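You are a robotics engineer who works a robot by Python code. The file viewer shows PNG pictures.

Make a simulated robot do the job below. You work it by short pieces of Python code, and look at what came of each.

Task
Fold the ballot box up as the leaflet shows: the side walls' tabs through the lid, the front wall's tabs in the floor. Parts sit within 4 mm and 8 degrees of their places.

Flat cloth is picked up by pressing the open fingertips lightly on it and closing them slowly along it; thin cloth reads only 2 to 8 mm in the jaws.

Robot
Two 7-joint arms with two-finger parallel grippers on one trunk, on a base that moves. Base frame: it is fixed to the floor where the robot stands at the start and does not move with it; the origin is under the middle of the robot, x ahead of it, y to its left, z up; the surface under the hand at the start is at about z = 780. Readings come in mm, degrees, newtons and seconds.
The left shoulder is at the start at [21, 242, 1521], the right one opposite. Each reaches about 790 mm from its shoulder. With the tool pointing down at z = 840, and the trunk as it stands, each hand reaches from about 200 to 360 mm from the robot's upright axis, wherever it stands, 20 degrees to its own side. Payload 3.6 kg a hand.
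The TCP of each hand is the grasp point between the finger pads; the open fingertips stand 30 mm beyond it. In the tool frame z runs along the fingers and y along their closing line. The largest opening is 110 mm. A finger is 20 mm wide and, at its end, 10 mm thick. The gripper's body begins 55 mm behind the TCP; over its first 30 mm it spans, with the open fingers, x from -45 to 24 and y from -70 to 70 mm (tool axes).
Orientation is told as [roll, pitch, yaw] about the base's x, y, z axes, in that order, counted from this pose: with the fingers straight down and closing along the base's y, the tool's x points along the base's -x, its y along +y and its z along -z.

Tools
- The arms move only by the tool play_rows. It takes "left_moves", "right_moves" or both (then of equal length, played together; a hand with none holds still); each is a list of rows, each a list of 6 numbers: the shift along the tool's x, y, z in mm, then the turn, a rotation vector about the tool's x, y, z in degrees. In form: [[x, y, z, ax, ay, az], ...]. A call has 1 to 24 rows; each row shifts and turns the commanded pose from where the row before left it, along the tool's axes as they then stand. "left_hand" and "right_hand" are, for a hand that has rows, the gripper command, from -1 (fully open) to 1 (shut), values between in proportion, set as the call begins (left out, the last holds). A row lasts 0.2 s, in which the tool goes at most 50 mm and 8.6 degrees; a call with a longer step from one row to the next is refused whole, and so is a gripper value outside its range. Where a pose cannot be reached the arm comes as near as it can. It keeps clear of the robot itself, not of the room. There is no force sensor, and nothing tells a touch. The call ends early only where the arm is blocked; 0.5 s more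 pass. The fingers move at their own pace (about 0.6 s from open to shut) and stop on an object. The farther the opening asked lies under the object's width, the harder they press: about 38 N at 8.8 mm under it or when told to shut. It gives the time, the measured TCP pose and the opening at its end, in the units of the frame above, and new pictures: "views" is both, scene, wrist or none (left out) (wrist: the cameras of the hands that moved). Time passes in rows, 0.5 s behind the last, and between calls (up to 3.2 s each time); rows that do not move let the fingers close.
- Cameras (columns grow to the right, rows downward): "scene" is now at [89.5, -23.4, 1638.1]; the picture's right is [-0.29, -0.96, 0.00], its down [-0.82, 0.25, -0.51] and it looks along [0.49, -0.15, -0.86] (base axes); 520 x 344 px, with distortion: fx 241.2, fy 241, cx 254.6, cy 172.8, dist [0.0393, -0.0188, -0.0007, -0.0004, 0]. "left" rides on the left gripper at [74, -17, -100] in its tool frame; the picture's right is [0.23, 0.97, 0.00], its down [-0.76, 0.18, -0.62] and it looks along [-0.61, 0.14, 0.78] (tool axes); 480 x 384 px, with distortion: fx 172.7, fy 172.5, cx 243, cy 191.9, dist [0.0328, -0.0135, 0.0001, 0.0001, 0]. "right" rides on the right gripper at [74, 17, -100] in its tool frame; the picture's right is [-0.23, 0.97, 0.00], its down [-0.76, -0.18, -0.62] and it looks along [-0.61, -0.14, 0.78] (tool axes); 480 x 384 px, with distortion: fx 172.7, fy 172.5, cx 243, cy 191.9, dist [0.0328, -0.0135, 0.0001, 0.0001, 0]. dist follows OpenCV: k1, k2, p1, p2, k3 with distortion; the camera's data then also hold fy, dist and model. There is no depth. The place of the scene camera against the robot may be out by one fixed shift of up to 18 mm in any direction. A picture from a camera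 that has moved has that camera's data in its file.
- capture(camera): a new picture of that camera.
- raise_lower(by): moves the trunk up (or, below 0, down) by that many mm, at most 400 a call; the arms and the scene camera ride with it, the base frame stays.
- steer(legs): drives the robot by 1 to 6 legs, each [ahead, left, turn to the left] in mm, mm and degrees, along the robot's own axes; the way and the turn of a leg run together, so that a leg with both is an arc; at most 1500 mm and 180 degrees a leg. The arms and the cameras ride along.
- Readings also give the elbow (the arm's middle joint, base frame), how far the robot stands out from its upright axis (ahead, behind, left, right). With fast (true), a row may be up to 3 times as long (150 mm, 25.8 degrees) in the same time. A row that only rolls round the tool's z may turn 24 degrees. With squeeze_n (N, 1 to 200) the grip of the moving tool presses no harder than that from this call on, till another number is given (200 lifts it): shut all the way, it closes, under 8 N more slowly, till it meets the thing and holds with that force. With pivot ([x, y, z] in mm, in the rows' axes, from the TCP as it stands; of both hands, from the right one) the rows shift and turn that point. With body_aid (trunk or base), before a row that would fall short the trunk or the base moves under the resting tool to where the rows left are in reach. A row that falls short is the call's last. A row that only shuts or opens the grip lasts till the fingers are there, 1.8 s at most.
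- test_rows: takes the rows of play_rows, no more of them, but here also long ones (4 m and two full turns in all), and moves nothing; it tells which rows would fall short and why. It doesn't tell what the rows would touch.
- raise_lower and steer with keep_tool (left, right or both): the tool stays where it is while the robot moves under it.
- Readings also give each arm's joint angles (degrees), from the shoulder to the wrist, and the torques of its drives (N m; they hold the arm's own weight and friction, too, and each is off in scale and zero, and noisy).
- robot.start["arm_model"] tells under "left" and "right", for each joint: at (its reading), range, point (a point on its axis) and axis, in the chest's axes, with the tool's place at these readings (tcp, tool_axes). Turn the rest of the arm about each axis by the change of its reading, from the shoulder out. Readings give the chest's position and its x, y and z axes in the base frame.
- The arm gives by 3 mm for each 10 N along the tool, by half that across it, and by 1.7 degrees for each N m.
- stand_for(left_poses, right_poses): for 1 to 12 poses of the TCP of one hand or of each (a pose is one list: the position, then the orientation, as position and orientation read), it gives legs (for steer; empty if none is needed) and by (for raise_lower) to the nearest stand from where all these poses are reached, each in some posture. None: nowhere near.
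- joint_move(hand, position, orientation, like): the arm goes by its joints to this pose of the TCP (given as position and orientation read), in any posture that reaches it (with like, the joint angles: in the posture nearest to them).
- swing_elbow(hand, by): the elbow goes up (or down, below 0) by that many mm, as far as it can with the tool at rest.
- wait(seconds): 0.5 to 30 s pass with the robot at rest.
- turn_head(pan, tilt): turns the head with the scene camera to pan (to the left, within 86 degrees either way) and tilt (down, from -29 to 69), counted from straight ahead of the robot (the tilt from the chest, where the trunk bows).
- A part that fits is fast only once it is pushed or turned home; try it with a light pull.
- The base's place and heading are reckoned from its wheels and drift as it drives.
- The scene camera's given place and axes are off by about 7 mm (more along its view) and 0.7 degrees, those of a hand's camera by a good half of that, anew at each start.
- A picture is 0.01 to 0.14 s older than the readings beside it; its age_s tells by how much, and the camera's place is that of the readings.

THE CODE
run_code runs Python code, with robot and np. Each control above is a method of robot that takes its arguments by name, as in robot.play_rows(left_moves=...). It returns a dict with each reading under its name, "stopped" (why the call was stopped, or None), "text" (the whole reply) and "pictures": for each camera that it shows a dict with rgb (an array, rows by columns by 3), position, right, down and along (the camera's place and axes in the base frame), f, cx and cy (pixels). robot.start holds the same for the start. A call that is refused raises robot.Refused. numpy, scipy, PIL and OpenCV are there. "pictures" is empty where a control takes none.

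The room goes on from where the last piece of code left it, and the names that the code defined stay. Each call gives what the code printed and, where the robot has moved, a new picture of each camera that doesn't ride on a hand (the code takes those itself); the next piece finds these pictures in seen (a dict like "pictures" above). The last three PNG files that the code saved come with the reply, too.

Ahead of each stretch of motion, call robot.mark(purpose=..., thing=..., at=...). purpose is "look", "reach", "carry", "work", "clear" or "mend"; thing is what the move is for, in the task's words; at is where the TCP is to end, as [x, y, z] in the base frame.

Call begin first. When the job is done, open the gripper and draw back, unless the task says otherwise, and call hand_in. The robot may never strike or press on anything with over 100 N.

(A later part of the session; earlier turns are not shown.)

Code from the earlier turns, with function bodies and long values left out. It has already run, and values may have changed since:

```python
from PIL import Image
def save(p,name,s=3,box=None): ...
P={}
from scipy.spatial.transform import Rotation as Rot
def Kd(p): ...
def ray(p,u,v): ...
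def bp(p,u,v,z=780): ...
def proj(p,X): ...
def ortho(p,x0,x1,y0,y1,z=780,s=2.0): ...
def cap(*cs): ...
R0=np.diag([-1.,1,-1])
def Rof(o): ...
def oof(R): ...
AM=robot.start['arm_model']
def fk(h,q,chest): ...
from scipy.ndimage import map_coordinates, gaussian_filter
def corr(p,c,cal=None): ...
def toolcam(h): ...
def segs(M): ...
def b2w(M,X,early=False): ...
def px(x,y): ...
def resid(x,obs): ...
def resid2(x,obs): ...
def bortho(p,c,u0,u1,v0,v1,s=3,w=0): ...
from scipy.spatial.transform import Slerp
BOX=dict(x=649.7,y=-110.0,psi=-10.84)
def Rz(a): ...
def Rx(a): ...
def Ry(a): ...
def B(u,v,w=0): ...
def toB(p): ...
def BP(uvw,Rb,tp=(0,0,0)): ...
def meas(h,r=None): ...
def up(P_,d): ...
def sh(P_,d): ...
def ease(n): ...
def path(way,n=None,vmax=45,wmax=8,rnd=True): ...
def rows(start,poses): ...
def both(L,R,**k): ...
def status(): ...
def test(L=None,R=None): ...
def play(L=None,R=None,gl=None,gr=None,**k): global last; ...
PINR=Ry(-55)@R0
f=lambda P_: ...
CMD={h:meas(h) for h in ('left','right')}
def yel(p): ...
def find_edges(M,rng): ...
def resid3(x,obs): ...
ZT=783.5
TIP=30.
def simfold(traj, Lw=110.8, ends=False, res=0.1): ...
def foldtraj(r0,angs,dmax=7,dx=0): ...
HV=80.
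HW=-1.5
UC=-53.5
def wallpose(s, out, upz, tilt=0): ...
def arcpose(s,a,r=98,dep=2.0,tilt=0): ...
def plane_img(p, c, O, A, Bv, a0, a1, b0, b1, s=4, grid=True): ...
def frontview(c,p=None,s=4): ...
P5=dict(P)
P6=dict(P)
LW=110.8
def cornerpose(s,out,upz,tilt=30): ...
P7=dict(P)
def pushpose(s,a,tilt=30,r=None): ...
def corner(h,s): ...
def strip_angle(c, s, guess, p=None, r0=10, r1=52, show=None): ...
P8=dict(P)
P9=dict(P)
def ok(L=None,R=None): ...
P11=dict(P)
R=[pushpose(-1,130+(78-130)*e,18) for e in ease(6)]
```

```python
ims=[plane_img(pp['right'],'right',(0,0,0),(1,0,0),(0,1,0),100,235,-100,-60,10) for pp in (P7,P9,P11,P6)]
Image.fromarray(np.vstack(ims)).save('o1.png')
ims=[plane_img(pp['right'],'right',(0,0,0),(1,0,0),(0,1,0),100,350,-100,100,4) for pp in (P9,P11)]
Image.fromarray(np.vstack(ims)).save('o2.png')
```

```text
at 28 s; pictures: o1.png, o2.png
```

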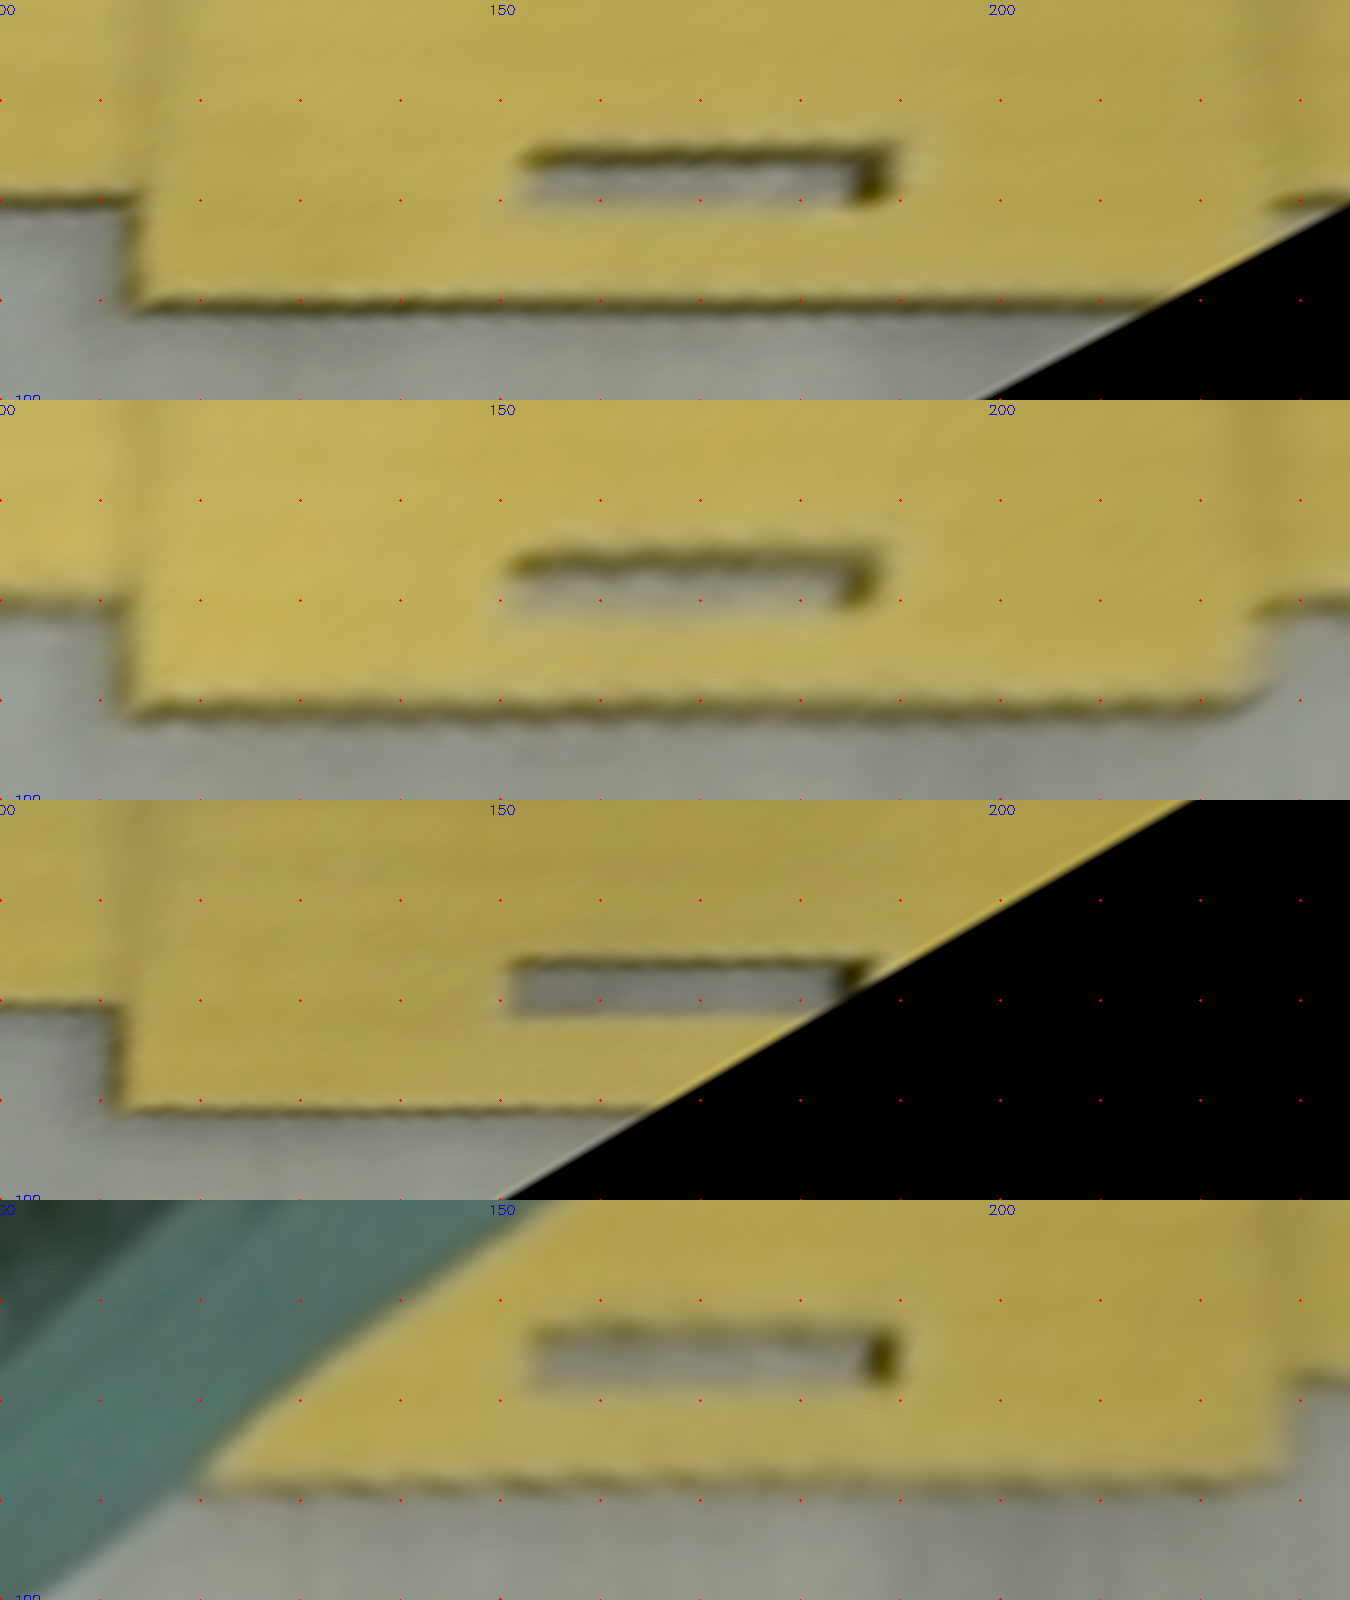

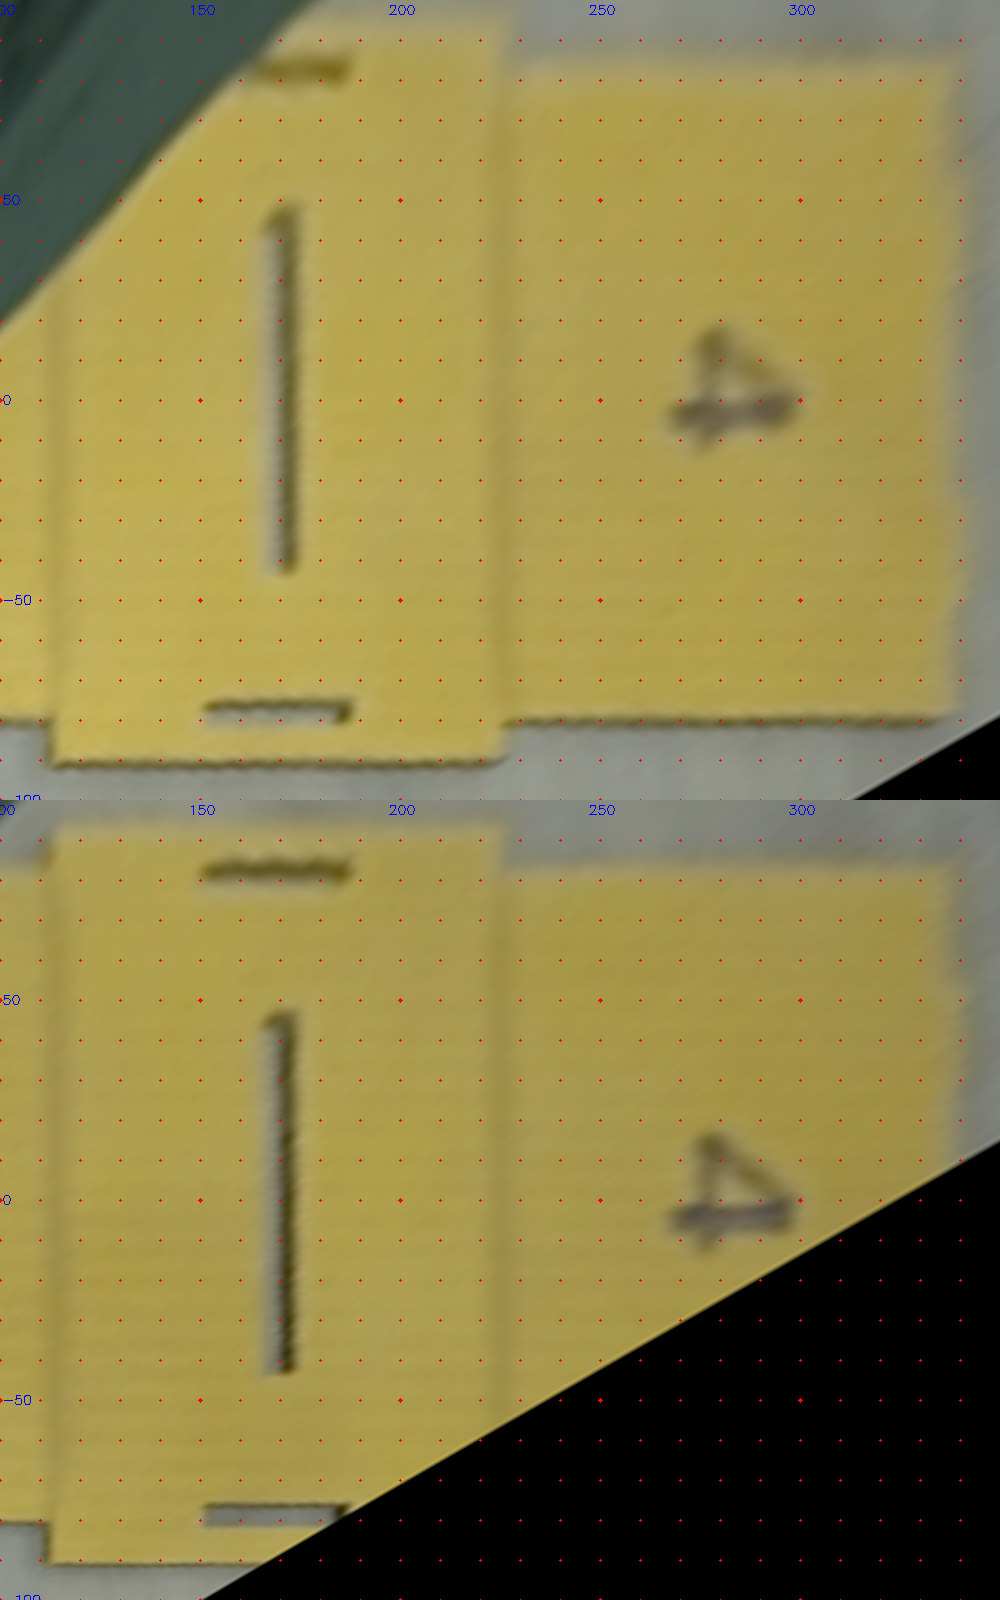

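```python
R=[pushpose(-1,80+(132.2-80)*e,18) for e in ease(8)]; ok(R=R)
robot.mark(purpose="work",thing="right side wall",at=[float(x) for x in R[-1][0]])
play(R=R); cap('left','right'); P13=dict(P); print(corner('right',-1),strip_angle('left',-1,132,r0=8,r1=38))
```

```text
every row is in reach
left pos [546.8 -90.2 809. ] box [-105.4   -1.    25.5] ori [0.1, -55.8, -11.0] err(box) [ 1.6 -1.   5.9] [ 0.1 -0.8  0.1] grip 43.5
   q [-0.5, 13.5, -46.0, 97.4, -27.2, -56.0, 78.1] tq [-1.45, 2.05, 0.06, 0.63, 1.09, -0.31, 0.01] elbow [218.1, 164.6, 970.4]
right pos [ 593.5 -134.1  879.8] box [-51.2 -35.2  96.3] ori [0.2, -17.7, 78.9] err(box) [2.3 0.5 1. ] [-0.3  0.2 -0. ] grip 64.6
   q [28.9, -11.1, -29.2, 77.9, 159.2, 114.8, 90.8] tq [10.87, -6.96, 0.45, 6.93, 0.35, 0.05, 0.02] elbow [321.6, -316.7, 1018.6]
t 30.6 chest [172.1, -127.1, 1282.6] stopped None []
(np.float64(132.01888207393557), np.float64(95.72080960126199)) (np.float64(131.65), array([-79.3,  -2.1]), np.float64(0.06), 'floor roll', np.float64(-0.13), np.float64(-0.9), np.float64(0.04))
at 31 s; pictures: scene
```

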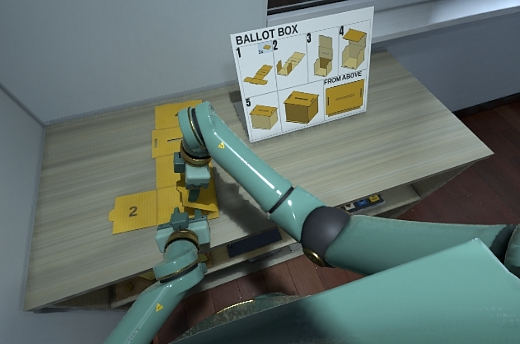

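```python
R=[pushpose(-1,132.2+(80-132.2)*e,18) for e in ease(6)]
robot.mark(purpose="clear",thing="right side wall",at=[float(x) for x in R[-1][0]])
play(R=R); cap('left','right','scene'); P14=dict(P); print(corner('right',-1),strip_angle('left',-1,89))
save(P['scene'],'s.png',8,(140,150,260,260))
```

```text
left pos [546.9 -90.2 809. ] box [-105.3   -1.    25.5] ori [0.1, -55.8, -11.0] err(box) [ 1.7 -1.   5.9] [ 0.1 -0.8  0.1] grip 43.5
   q [-0.5, 13.5, -46.0, 97.5, -27.1, -56.1, 78.1] tq [-0.76, 1.86, 0.4, 0.17, 1.03, -0.36, 0.01] elbow [218.1, 164.6, 970.4]
right pos [ 577.6 -212.4  902.4] box [ -51.9 -115.1  118.9] ori [0.0, -17.8, 78.9] err(box) [1.6 1.1 1.7] [-0.2  0.  -0.1] grip 64.6
   q [23.4, -6.8, -19.2, 92.5, 148.8, 131.6, 72.6] tq [11.75, -4.14, -0.3, 6.32, 0.21, 0.14, 0.06] elbow [296.5, -336.8, 994.6]
t 32.2 chest [172.2, -127.1, 1282.3] stopped None []
(np.float64(80.77909678697375), np.float64(96.2356954479623)) (np.float64(92.31), array([-79.7,  -1.5]), np.float64(0.07), 'floor roll', np.float64(-0.13), np.float64(-0.9), np.float64(0.04))
at 32 s; pictures: scene, s.png
```

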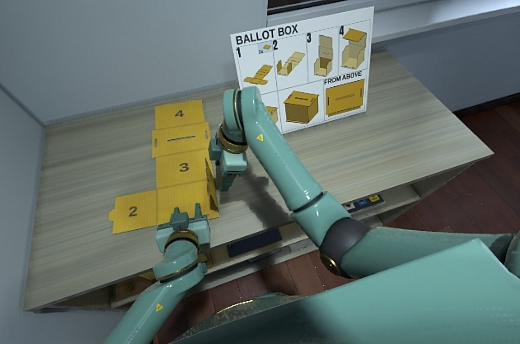

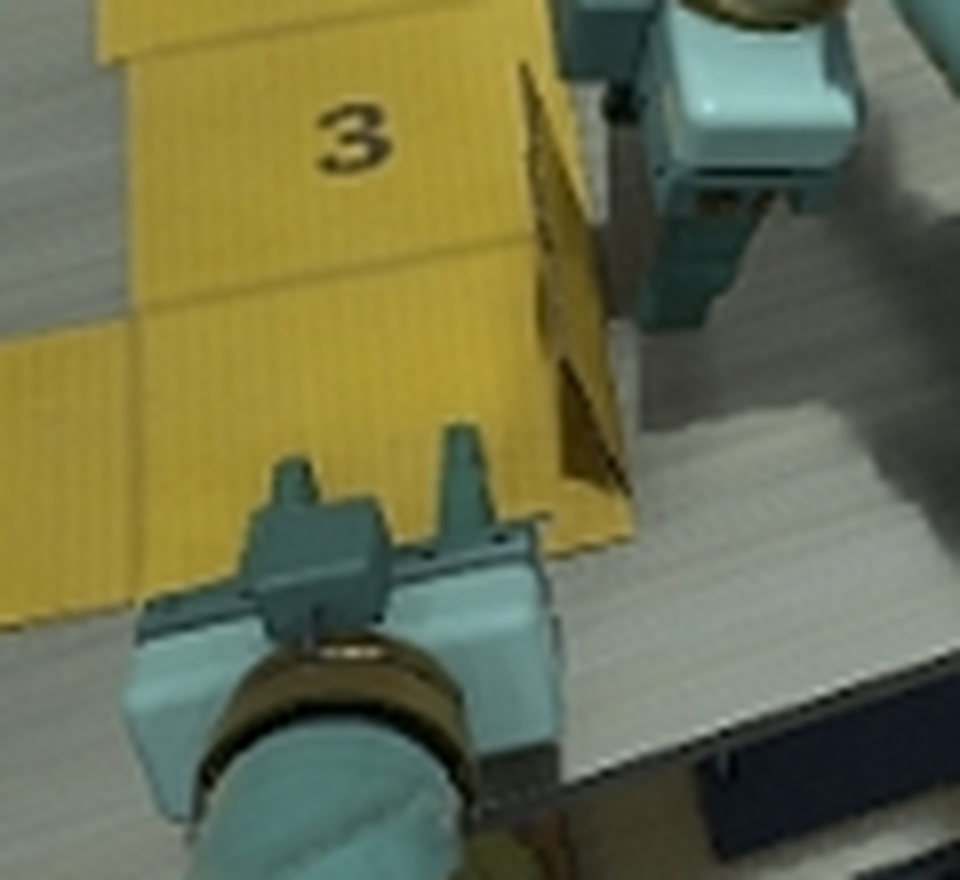

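```python
r=robot.capture(camera='left'); print(r.get('t'), r['text'][:200]); P['left']=r['pictures']['left']; print(strip_angle('left',-1,91))
```

```text
None taken
(np.float64(92.32), array([-79.7,  -1.5]), np.float64(0.07), 'floor roll', np.float64(-0.12), np.float64(-0.9), np.float64(0.04))
at 32 s; pictures: none, as the robot has not moved
```

```python
last=robot.wait(seconds=3); cap('left'); print(last['t'],strip_angle('left',-1,91))
```

```text
35.2 (np.float64(92.34), array([-79.7,  -1.5]), np.float64(0.07), 'floor roll', np.float64(-0.13), np.float64(-0.8), np.float64(0.04))
at 35 s; pictures: scene
```

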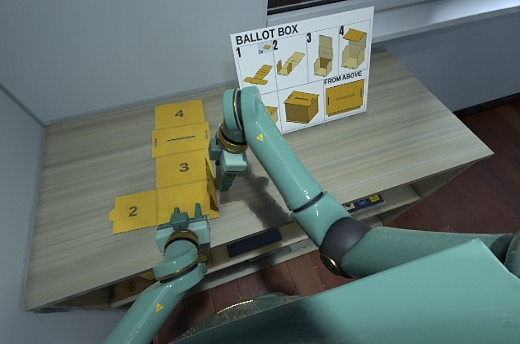

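```python
def inpose(s,a,r=94.8,tilt=0,dz=0):
    a_=np.radians(a); e=np.array([np.cos(a_),np.sin(a_)]); n=np.array([-e[1],e[0]]); c=r*e+1.5*n
    return BP((UC,s*(HV+c[0]),HW+c[1]+dz),Rx(-s*tilt)@Rz(-90*s)@R0,(9.5,0,TIP))
A=path([CMD['right'],cornerpose(-1,14,123,8),inpose(-1,97,dz=27),inpose(-1,98,dz=2)],vmax=25)
Bp=[inpose(-1,98+(79-98)*e) for e in ease(4)]
ok(R=A+Bp)
robot.mark(purpose="work",thing="right side wall",at=[float(x) for x in Bp[-1][0]])
play(R=A+Bp); cap('left','right'); print(strip_angle('left',-1,80)); save(P['right'],'r.png',3)
play(R=[inpose(-1,79+(97-79)*e) for e in ease(3)]); cap('left'); print(strip_angle('left',-1,90))
```

```text
every row is in reach
left pos [546.8 -90.2 809. ] box [-105.4   -1.    25.5] ori [0.0, -55.8, -11.0] err(box) [ 1.6 -1.   5.9] [-0.  -0.8  0. ] grip 43.5
   q [-0.5, 13.5, -46.0, 97.4, -27.1, -56.1, 78.1] tq [-1.07, 2.1, 0.12, 0.42, 1.02, -0.35, 0.03] elbow [218.1, 164.6, 970.4]
right pos [ 582.2 -183.3  906.5] box [-52.9 -85.7 123. ] ori [0.3, -0.1, 79.2] err(box) [0.6 1.4 1.2] [0.1 0.3 0.2] grip 64.6
   q [33.7, -8.4, -34.7, 81.3, 135.2, 142.2, 77.1] tq [12.96, -5.21, 1.0, 6.8, 0.03, 0.12, -0.02] elbow [343.4, -323.7, 1025.6]
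t 37.6 chest [172.2, -127.0, 1282.4] stopped None []
(np.float64(79.67), array([-79.7,  -1.4]), np.float64(0.05), 'floor roll', np.float64(-0.13), np.float64(-0.8), np.float64(0.04))
left pos [546.8 -90.2 809. ] box [-105.4   -1.    25.5] ori [0.1, -55.8, -11.0] err(box) [ 1.6 -1.   5.9] [ 0.1 -0.8  0.1] grip 43.5
   q [-0.5, 13.5, -46.0, 97.5, -27.1, -56.1, 78.1] tq [-1.03, 2.14, 0.21, 0.81, 1.09, -0.24, 0.0] elbow [218.1, 164.6, 970.4]
right pos [ 588.4 -153.8  906.2] box [-52.5 -55.5 122.7] ori [0.3, 0.0, 79.2] err(box) [1.  1.9 0.3] [-0.   0.3  0.2] grip 64.6
   q [35.2, -12.9, -35.0, 75.7, 135.4, 138.6, 80.6] tq [12.74, -6.4, 0.76, 6.62, 0.12, 0.13, 0.0] elbow [347.2, -304.3, 1037.5]
t 38.6 chest [172.2, -127.1, 1282.3] stopped None []
(np.float64(80.56), array([-79.5,  -1.5]), np.float64(0.05), 'floor roll', np.float64(-0.15), np.float64(-0.8), np.float64(0.05))
at 39 s; pictures: scene, r.png
```

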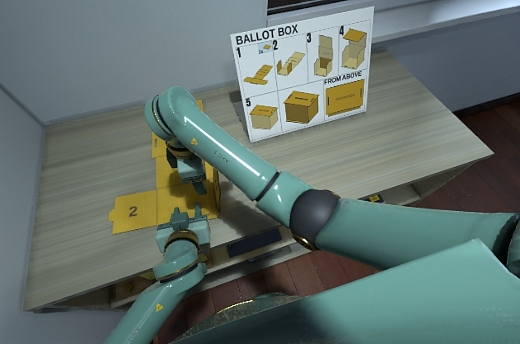

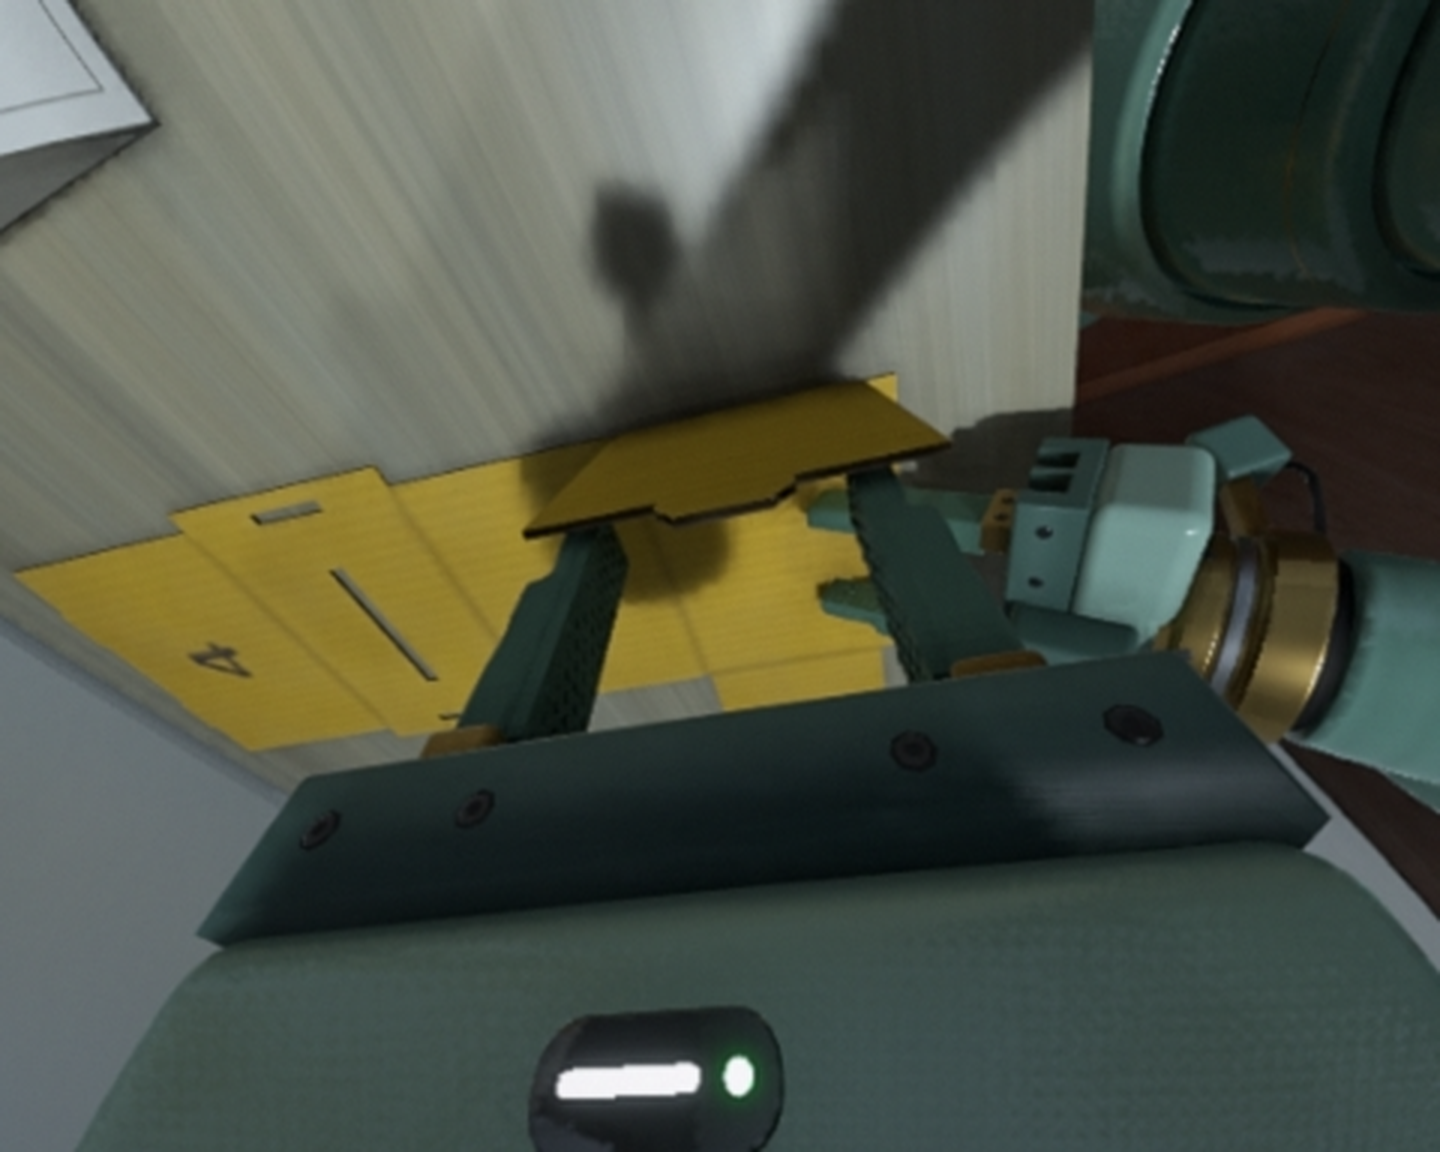

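```python
A=path([CMD['right'],inpose(-1,95,dz=27),cornerpose(-1,27,122,4),cornerpose(-1,26,97,8)],vmax=28)
Bp=[pushpose(-1,77+(90.0-77)*e,8) for e in ease(4)]
ok(R=A+Bp)
robot.mark(purpose="work",thing="right side wall",at=[float(x) for x in Bp[-1][0]])
play(R=A+Bp); cap('left','right'); print(corner('right',-1),strip_angle('left',-1,89))
```

```text
every row is in reach
left pos [546.8 -90.2 809. ] box [-105.4   -1.    25.5] ori [0.1, -55.8, -11.0] err(box) [ 1.6 -1.   5.9] [ 0.1 -0.8  0.1] grip 43.5
   q [-0.5, 13.5, -45.9, 97.6, -27.0, -56.2, 78.0] tq [-0.92, 2.07, 0.11, 0.32, 1.09, -0.27, -0.04] elbow [217.6, 163.8, 970.7]
right pos [ 580.1 -190.9  906.2] box [-53.5 -93.5 122.7] ori [0.2, -7.7, 79.4] err(box) [-0.   1.5  1. ] [-0.3  0.2  0.4] grip 64.6
   q [28.8, -8.4, -27.7, 86.9, 139.2, 137.6, 74.9] tq [11.2, -5.86, 0.37, 6.8, 0.07, 0.01, 0.07] elbow [321.3, -328.1, 1010.2]
t 40.9 chest [172.3, -127.1, 1281.9] stopped None []
(np.float64(90.83730607298767), np.float64(95.74360704715427)) (np.float64(90.99), array([-79.8,  -1.5]), np.float64(0.08), 'floor roll', np.float64(-0.13), np.float64(-0.9), np.float64(0.04))
at 41 s; pictures: scene
```

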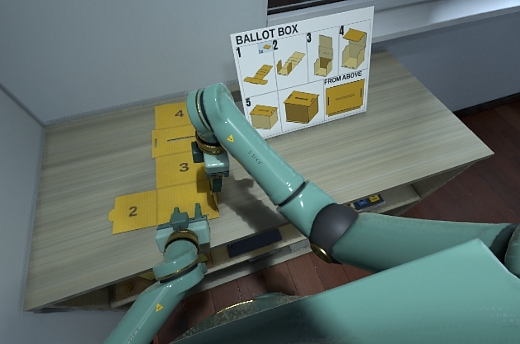

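```python
R=path([CMD['right'],cornerpose(-1,22,100,8)],vmax=12)
robot.mark(purpose="clear",thing="right side wall",at=[float(x) for x in R[-1][0]])
play(R=R); cap('left','right','scene'); P15=dict(P); print(strip_angle('left',-1,89))
save(P['right'],'r.png',3); save(P['scene'],'s.png',8,(140,150,260,260))
```

```text
left pos [546.9 -90.3 809. ] box [-105.3   -1.1   25.5] ori [0.1, -55.8, -11.0] err(box) [ 1.7 -1.1  5.9] [ 0.1 -0.8  0.1] grip 43.5
   q [-0.5, 13.5, -45.9, 97.6, -27.1, -56.1, 78.0] tq [-0.93, 2.0, 0.14, 0.54, 1.08, -0.32, 0.0] elbow [217.6, 163.8, 970.7]
right pos [ 576.8 -211.4  910.2] box [ -52.9 -114.3  126.7] ori [0.0, -7.9, 79.1] err(box) [ 0.6  1.3 -0.2] [-0.1 -0.   0.1] grip 64.6
   q [28.3, -5.1, -27.4, 90.5, 139.5, 140.9, 72.6] tq [11.97, -4.12, 0.8, 6.51, 0.14, 0.17, -0.02] elbow [318.4, -346.8, 1008.7]
t 41.7 chest [172.3, -127.3, 1281.9] stopped None []
(np.float64(91.08), array([-79.7,  -1.5]), np.float64(0.07), 'floor roll', np.float64(-0.13), np.float64(-0.9), np.float64(0.04))
at 42 s; pictures: scene, r.png, s.png
```

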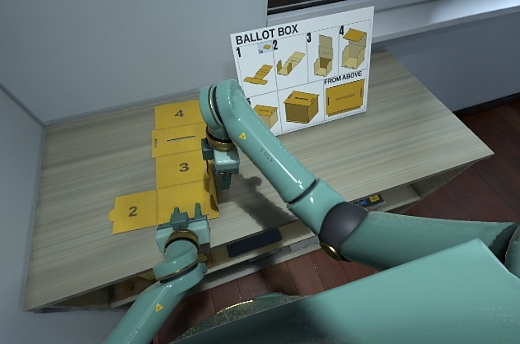

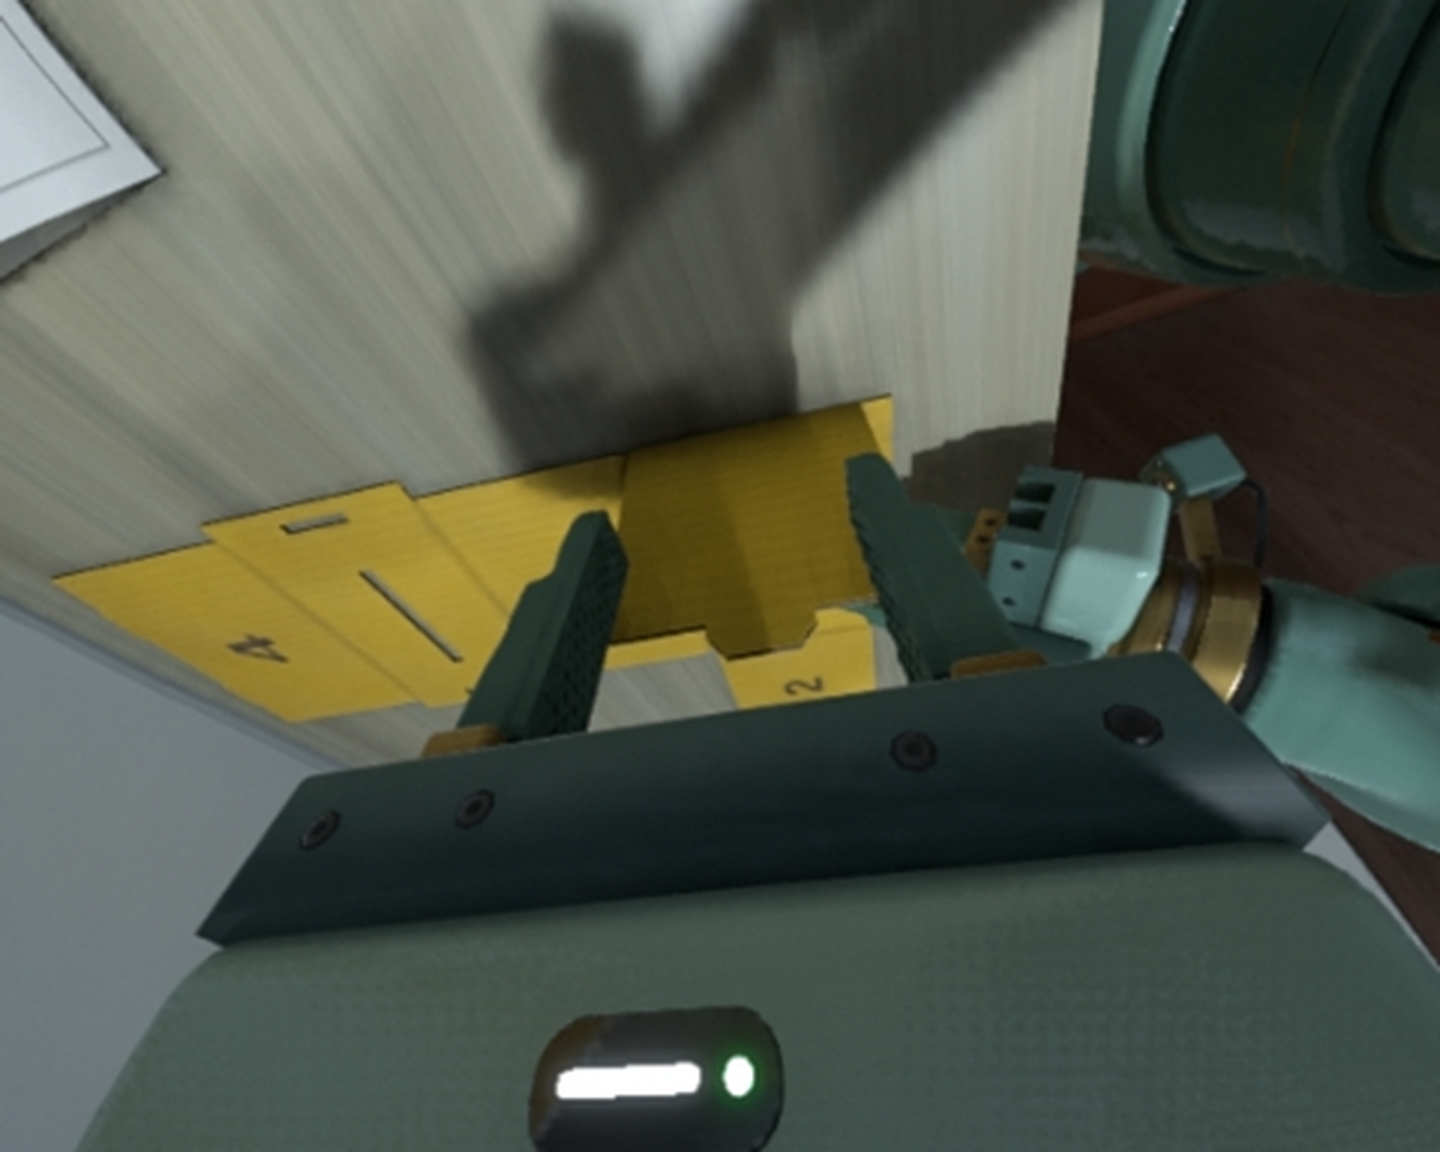

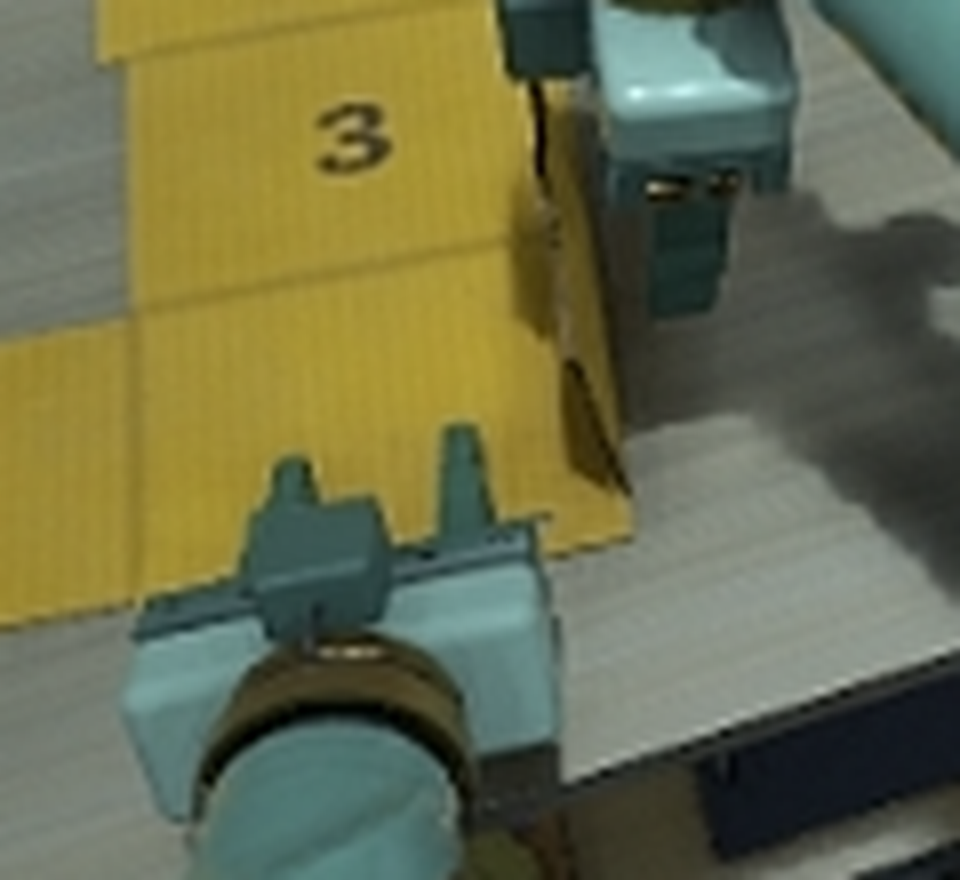

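```python
from scipy.spatial import cKDTree
def boxpts(x0,x1,y0,y1,z0,z1,d=5):
    g=[np.linspace(a,b,max(2,int(np.ceil(abs(b-a)/d))+1)) for a,b in ((x0,x1),(y0,y1),(z0,z1))]
    X=np.stack(np.meshgrid(*g,indexing='ij'),-1); m=np.ones(X.shape[:3],bool); m[1:-1,1:-1,1:-1]=False; return X[m]
def grip_parts(h,g):
    s=-1 if h=='left' else 1; D={}
    D['tips']=np.vstack([boxpts(-10,10,k*g/2,k*(g/2+10),12,30,3) for k in (1,-1)])
    D['fing']=np.vstack([boxpts(-10,10,k*g/2,k*(g/2+15),-10,12,4) for k in (1,-1)]+[boxpts(-11,11,k*g/2,k*(g/2+20),-55,-10) for k in (1,-1)])
    D['body']=np.vstack([boxpts(-20,20,-58,58,-78,-55),boxpts(-24,24,-62,62,-108,-78),boxpts(-46,-20,-18,18,-88,-55)])
    D['cam']=np.vstack([boxpts(62,100,s*17-17,s*17+22*1,-128,-88),boxpts(30,70,-8+s*10,8+s*10,-128,-112)])
    a=np.radians(np.arange(0,360,15)); D['wrist']=np.vstack([np.c_[r*np.cos(a),r*np.sin(a),np.full(len(a),z)] for z,r in ((-110,36),(-125,38),(-140,42),(-160,50),(-180,56),(-200,56),(-220,48),(-240,25))])
    return D
UB=1.5; HB=111.5; DL=111.; HF=110.
def panels(aR=90,aL=90,aB=0,aD=0,aF=0):
    # name -> (origin, e1, e2, range1, range2), mid-plane, box coords
    Pn={'floor':(np.array([0,0,HW]),np.array([1.,0,0]),np.array([0,1.,0]),(-121,UB),(-80,80))}
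    for nm,s,a in (('R',-1,aR),('L',1,aL)):
        e=np.array([0,s*np.cos(np.radians(a)),np.sin(np.radians(a))]); O=np.array([0,s*HV,HW])
        Pn[nm]=(O,np.array([1.,0,0]),e,(-106.6,-.4),(0,LW)); Pn[nm+'tab']=(O,np.array([1.,0,0]),e,(-71,-36),(LW,123.6))
    O=np.array([UB,0,HW]); a=0
    for nm,da,Ln,w in (('back',aB,HB,81.3),('lid',aD,DL,92),('front',aF,HF+3,81.3)):
        a+=da; e=np.array([np.cos(np.radians(a)),0,np.sin(np.radians(a))]); Pn[nm]=(O,e,np.array([0,1.,0]),(0,Ln),(-w,w)); O=O+Ln*e
    return Pn
def pdist(X,pn):
    O,e1,e2,r1,r2=pn; d=X-O; a=d@e1;b=d@e2;c=d@np.cross(e1,e2)
    return np.sqrt(np.maximum(0,np.maximum(r1[0]-a,a-r1[1]))**2+np.maximum(0,np.maximum(r2[0]-b,b-r2[1]))**2+c**2)-1.5
def wpts(h,pose,g): return {k:v@pose[1].T+pose[0] for k,v in grip_parts(h,g).items()}
def toBs(X): return (X-[BOX['x'],BOX['y'],ZT])@Rz(BOX['psi'])
def envd(X):
    edge=456+0.075*X[:,1]
    D={'table':np.sqrt(np.maximum(0,edge-X[:,0])**2+np.maximum(0,X[:,2]-780.3)**2)-np.where((X[:,0]>edge)&(X[:,2]<780.3),780.3-X[:,2],0),'lwall':290-0.07*(X[:,0]-470)-X[:,1]}
    D['leaflet']=pdist(X,(np.array([718,-338,780.]),np.array([-.085,-.996,0]),np.array([.42,-.036,.907]),(0,420),(0,305)))
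    return D
def dense(start,poses,k=3):
    out=[];prev=start
    for q in poses:
        sl=Slerp([0,1],Rot.from_matrix([prev[1],q[1]]))
        out+=[(prev[0]+(q[0]-prev[0])*t,sl(t).as_matrix()) for t in (np.arange(k)+1)/k]; prev=q
    return out
def check(L=None,R=None,gl=None,gr=None,ang=None,lim=20,k=3):
    n=len(L or R); G={'left':last['left_grip_width'] if gl is None else gl,'right':last['right_grip_width'] if gr is None else gr}
    T={'left':dense(CMD['left'],L or [CMD['left']]*n,k),'right':dense(CMD['right'],R or [CMD['right']]*n,k)}; best={}
    def upd(key,d,i):
        if key not in best or d<best[key][0]: best[key]=(round(float(d),1),round((i+1)/k,1))
    for i in range(n*k):
        a=ang(i/k+1/k) if callable(ang) else ang; Pn=panels(**a); W={h:wpts(h,T[h][i],G[h]) for h in T}
        for h in W:
            for part,X in W[h].items():
                Xb=toBs(X)
                for nm,pn in Pn.items(): upd((h,part,nm),pdist(Xb,pn).min(),i)
                for nm,d in envd(X).items(): upd((h,part,nm),d.min(),i)
        upd(('hands',),cKDTree(np.vstack(list(W['left'].values()))).query(np.vstack(list(W['right'].values()))[::3])[0].min(),i)
    print({' '.join(k_):v for k_,v in best.items() if v[0]<lim or k_==('hands',)})
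pinR=BP((-90,-6,-1.5),PINR,(9.5,0,TIP))
def tw(uvw,yaw,tilt): return BP(uvw,Ry(-tilt)@Rz(yaw)@R0,(0,0,TIP))
Lw=[sh(CMD['left'],(-8,0,25)),tw((-90,95,70),-35,32),wallpose(1,98,45),wallpose(1,98,9)]
Rw=[tw((-110,-125,115),62,12),tw((-140,-105,90),25,35),tw((-128,-40,55),0,52),sh(pinR,(-8,0,22)),pinR]
L,R=both(Lw,Rw); print(len(L)); test(L,R); check(L,R,gl=110,gr=64,ang=dict(aR=91,aL=0))
```

```text
17
right hand would fall short: row 12, 13, 14, 15, 16, 17 (row 12: the arm would meet the robot's body; short by 18.0 mm and 7.0 degrees; the last pose is in reach with the trunk moved by -150.0 mm; with body_aid the robot looks for a place from which the rows are in reach)
{'left tips floor': (-0.4, 0.3), 'left tips R': (12.8, 1.0), 'left tips L': (7.7, 17.0), 'left tips table': (2.8, 0.3), 'left fing floor': (9.9, 0.3), 'left fing R': (4.4, 0.3), 'left fing L': (13.7, 0.3), 'left fing table': (13.1, 0.3), 'right tips floor': (-1.1, 17.0), 'right tips R': (5.8, 14.7), 'right tips table': (1.3, 17.0), 'right fing floor': (8.4, 17.0), 'right fing R': (13.7, 15.0), 'right fing table': (11.6, 17.0), 'hands': (51.4, 2.0)}
at 42 s; pictures: scene
```

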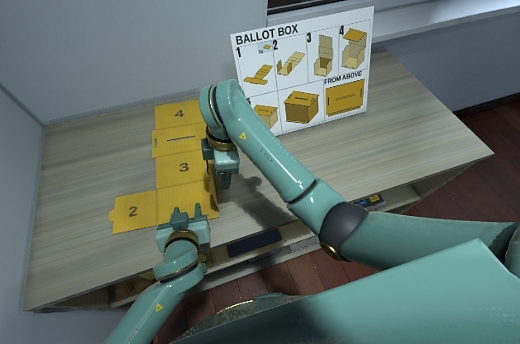

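```python
def pinpose(u,v,yaw,tilt,w=-1.5): return BP((u,v,w),Rz(yaw)@Ry(-tilt)@R0,(9.5,0,TIP))
def tw(uvw,yaw,tilt): return BP(uvw,Rz(yaw)@Ry(-tilt)@R0,(0,0,TIP))
for yaw,tilt in ((0,40),(10,45),(15,50),(20,50),(25,50),(25,45),(30,50)):
    pr=pinpose(-88,-12,yaw,tilt)
    Rw=[tw((-115,-128,112),65,12),tw((-142,-100,90),yaw+15,tilt-14),tw((-122,-35,52),yaw,tilt),sh(pr,(-6,0,20)),pr]
    R=path([CMD['right']]+Rw); print(yaw,tilt,len(R),end=' '); test(R=R)
```

```text
0 40 16 right hand would fall short: row 9, 12, 13, 14, 15, 16 (row 9: the arm would meet the robot's body; short by 4.0 mm and 4.0 degrees; the last pose is in reach with the trunk moved by -150.0 mm; with body_aid the robot looks for a place from which the rows are in reach)
10 45 15 right hand would fall short: row 10, 12, 13, 14, 15 (row 10: the arm would meet the robot's body; short by 11.0 mm and 8.0 degrees; the last pose is in reach with the trunk moved by -150.0 mm; with body_aid the robot looks for a place from which the rows are in reach)
15 50 15 right hand would fall short: row 8, 12, 13, 14, 15 (row 8: the arm would meet the robot's body; short by 5.0 mm and 4.0 degrees; the last pose is in reach with the trunk moved by -150.0 mm; with body_aid the robot looks for a place from which the rows are in reach)
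20 50 14 right hand would fall short: row 8, 11, 12, 13, 14 (row 8: the arm would meet the robot's body; short by 10.0 mm and 7.0 degrees; the last pose is in reach with the trunk moved by -150.0 mm; with body_aid the robot looks for a place from which the rows are in reach)
25 50 14 right hand would fall short: row 8, 12, 13, 14 (row 8: the arm would meet the robot's body; short by 12.0 mm and 7.0 degrees; the last pose is in reach with the trunk moved by -100.0 mm; with body_aid the robot looks for a place from which the rows are in reach)
25 45 13 right hand would fall short: row 9, 11, 12, 13 (row 9: the arm would meet the robot's body; short by 29.0 mm and 8.0 degrees; another posture of the arm reaches the last pose; with body_aid the robot looks for a place from which the rows are in reach)
30 50 13 right hand would fall short: row 9, 13 (row 9: the arm would meet the robot's body; short by 31.0 mm and 8.0 degrees; another posture of the arm reaches the last pose; with body_aid the robot looks for a place from which the rows are in reach)
at 42 s; pictures: scene
```

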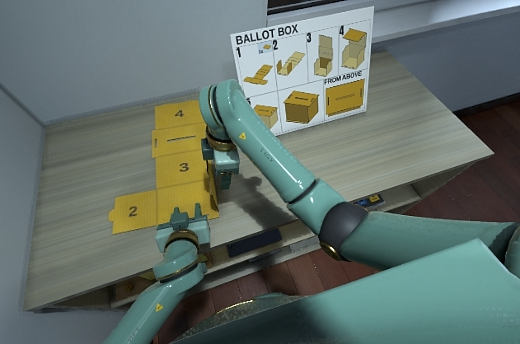

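```python
def chest(r=None):
    r=r or last; return (np.array(r['chest position']),r['chest axes'])
def fkc(h,q):
    m=AM[h]; R=np.eye(3); t=np.zeros(3); pts=[];ax=[]
    for i in range(7):
        a=np.array(m['axis'][i]);a=a/np.linalg.norm(a); p=np.array(m['point'][i])
        pts.append(R@p+t); ax.append(R@a)
        th=np.radians(q[i]-m['at'][i]); K=np.array([[0,-a[2],a[1]],[a[2],0,-a[0]],[-a[1],a[0],0]])
        Ri=np.eye(3)+np.sin(th)*K+(1-np.cos(th))*K@K
        t=t+R@(p-Ri@p); R=R@Ri
    return R@np.array(m['tcp'])+t,R@np.array(m['tool_axes']).T,np.array(pts),np.array(ax)
def ik(h,pose,q0,j3=None,ch=None,it=60):
    cp,ca=ch or chest(); C=np.array(ca).T; p=C.T@(pose[0]-cp); Rt=C.T@pose[1]; q=np.array(q0,float)
    free=[0,1,3,4,5,6] if j3 is not None else list(range(7))
    if j3 is not None: q[2]=j3
    for _ in range(it):
        t,R,pts,ax=fkc(h,q); e=np.r_[(p-t)/200,Rot.from_matrix(Rt@R.T).as_rotvec()]
        if np.linalg.norm(e)<2e-3: q=(q+180)%360-180; return q,pts,C@pts[3]+cp
        J=np.r_[np.cross(ax,t-pts).T/200,ax.T][:,free]
        d=J.T@np.linalg.solve(J@J.T+1e-3*np.eye(6),e); d*=min(1,.4/np.abs(d).max()); q[free]+=np.degrees(d)
    return None
def postures(h,pose,j3s=(-75,-60,-45,-30,-15,0,15),ch=None):
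    rg=np.array(AM[h]['range'])
    for j3 in j3s:
        seen_=[]
        for j5,j6 in ((140,110),(40,-110),(-40,110),(-140,-110)):
            s=ik(h,pose,[20,10,j3,80,j5,j6,0],j3,ch)
            if s is None or s[0][3]<0 or any(abs(s[0][5]-x)<3 for x in seen_): continue
            seen_.append(s[0][5]); m=np.minimum(s[0]-rg[:,0],rg[:,1]-s[0]).min()
            print('  ',s[0].round(0),'margin',round(m),'elbow(chest)',s[1][3].round(0),'base',s[2].round(0))
print('now'); postures('right',CMD['right'],(-27,))
for yaw,tilt in ((0,55),(25,50)):
    print(yaw,tilt); postures('right',pinpose(-88,-12,yaw,tilt),(-60,-45,-30,-15))
```

```text
now
   [ 28.  -5. -27.  91. 139. 141.  72.] margin 18 elbow(chest) [ 188. -200. -261.] base [ 317. -345. 1008.]
   [  28.   -5.  -27.   91.   68. -141.    2.] margin 18 elbow(chest) [ 188. -201. -261.] base [ 317. -345. 1007.]
0 55
   [  11.   -9.  -60.   71.  105.   77. -120.] margin 14 elbow(chest) [  93. -165. -295.] base [ 224. -299.  981.]
   [ 11.  -9. -60.  71. -32. -77. 103.] margin 14 elbow(chest) [  93. -165. -295.] base [ 224. -299.  981.]
   [   2.  -16.  -45.   71.   96.   64. -123.] margin 7 elbow(chest) [  50. -133. -292.] base [ 185. -263.  987.]
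   [  2. -16. -45.  71. -49. -64.  92.] margin 7 elbow(chest) [  49. -133. -292.] base [ 185. -263.  987.]
   [  -6.  -26.  -30.   71.   87.   49. -124.] margin -3 elbow(chest) [  16.  -92. -275.] base [ 158. -218. 1006.]
   [ -6. -26. -30.  71. -67. -49.  82.] margin -3 elbow(chest) [  16.  -92. -275.] base [ 158. -218. 1006.]
   [ -11.  -37.  -15.   71.   74.   34. -120.] margin -14 elbow(chest) [  -1.  -48. -245.] base [ 148. -173. 1038.]
   [-11. -37. -15.  71. -88. -34.  78.] margin -14 elbow(chest) [  -1.  -48. -245.] base [ 148. -172. 1038.]
25 50
   [  13.    3.  -60.   86.  135.   60. -142.] margin 26 elbow(chest) [ 105. -235. -301.] base [ 228. -369.  974.]
   [ 13.   3. -60.  86. -13. -60.  70.] margin 26 elbow(chest) [ 105. -235. -301.] base [ 228. -369.  974.]
   [   3.   -5.  -45.   86.  134.   51. -156.] margin 16 elbow(chest) [  55. -196. -308.] base [ 183. -326.  971.]
   [  3.  -5. -45.  86. -19. -51.  51.] margin 18 elbow(chest) [  55. -196. -308.] base [ 183. -326.  971.]
   [  -6.  -16.  -30.   86.  137.   42. -174.] margin -2 elbow(chest) [  14. -142. -297.] base [ 148. -268.  985.]
   [ -6. -16. -30.  86. -21. -42.  28.] margin 7 elbow(chest) [  14. -142. -297.] base [ 148. -268.  985.]
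   [-12. -30. -15.  86. 146.  32. 162.] margin -7 elbow(chest) [  -9.  -81. -267.] base [ 134. -204. 1016.]
   [-12. -30. -15.  86. -17. -32.  -1.] margin -7 elbow(chest) [  -9.  -81. -267.] base [ 134. -204. 1016.]
at 42 s; pictures: none, as the robot has not moved
```

```python
pinR=pinpose(-88,-10,18,52)
preR=sh(pinR,(-25,-8,75))
postures('right',pinR,(-70,-60,-50)); print(); postures('right',preR,(-60,-50))
q1=ik('right',preR,[13,3,-58,86,-13,-60,70],-58)[0]; q0=np.array(last['right_joint angles']); print(q1.round(0))
JP=[fk('right',q0+(q1-q0)*t,chest())[:2] for t in np.linspace(0,1,16)[1:]]
for p_,R_ in JP: print(toB(p_+R_[:,2]*30).round(0),end=' ')
print()
Lw=[sh(CMD['left'],(-8,3,25)),tw((-90,105,70),-35,25),wallpose(1,98,45)]
L=path([CMD['left']]+Lw); print(len(L)); test(L); check(L,gl=44,ang=dict(aR=91,aL=0))
keep=CMD['left']; CMD['left']=L[-1]; check(R=JP,gl=110,ang=dict(aR=91,aL=0),lim=60); CMD['left']=keep
```

```text
[  19.    3.  -70.   82.  127.   70. -128.] margin 26 elbow(chest) [ 130. -232. -293.] base [ 255. -369.  980.]
   [ 19.   3. -70.  82. -14. -70.  90.] margin 26 elbow(chest) [ 130. -232. -293.] base [ 255. -369.  980.]
   [  12.   -0.  -60.   82.  125.   63. -135.] margin 23 elbow(chest) [  97. -216. -302.] base [ 222. -349.  973.]
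   [ 12.  -0. -60.  82. -21. -63.  80.] margin 23 elbow(chest) [  97. -216. -302.] base [ 222. -349.  973.]
   [   5.   -5.  -50.   82.  123.   56. -141.] margin 18 elbow(chest) [  64. -192. -306.] base [ 192. -323.  972.]
   [  5.  -5. -50.  82. -28. -56.  69.] margin 18 elbow(chest) [  64. -192. -306.] base [ 192. -323.  972.]

   [   8.    2.  -60.  102.  123.   79. -150.] margin 22 elbow(chest) [  77. -228. -307.] base [ 202. -359.  969.]
   [  8.   2. -60. 102. -13. -79.  74.] margin 25 elbow(chest) [  77. -228. -307.] base [ 201. -359.  969.]
   [  -1.   -4.  -50.  102.  122.   70. -158.] margin 14 elbow(chest) [  31. -195. -309.] base [ 159. -322.  971.]
   [ -1.  -4. -50. 102. -20. -70.  60.] margin 19 elbow(chest) [  31. -195. -309.] base [ 159. -322.  971.]
[  6.   1. -58. 102. -14. -77.  71.]
[   0. -149.   97.] [  47. -179.  124.] [  82. -193.  171.] [ 100. -186.  228.] [  99. -157.  284.] [  82. -111.  329.] [ 50. -54. 353.] [ 10.   5. 352.] [-31.  57. 327.] [-69.  93. 283.] [-97. 110. 227.] [-113.  104.  170.] [-118.   78.  121.] [-115.   36.   90.] [-108.  -16.   81.] 
16
every row is in reach
{'left tips floor': (-0.3, 0.3), 'left tips table': (2.9, 0.3), 'left fing floor': (10.0, 0.3), 'left fing table': (13.2, 0.3), 'hands': (70.1, 0.7)}
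{'left tips L': (43.5, 0.3), 'left tips Ltab': (57.1, 0.3), 'left tips table': (46.7, 0.3), 'right tips R': (15.8, 15.0), 'right tips Rtab': (34.0, 15.0), 'right fing R': (9.4, 15.0), 'right fing Rtab': (32.7, 15.0), 'right body R': (42.3, 14.0), 'right body Rtab': (49.5, 1.0), 'hands': (19.7, 10.0)}
at 42 s; pictures: scene
```

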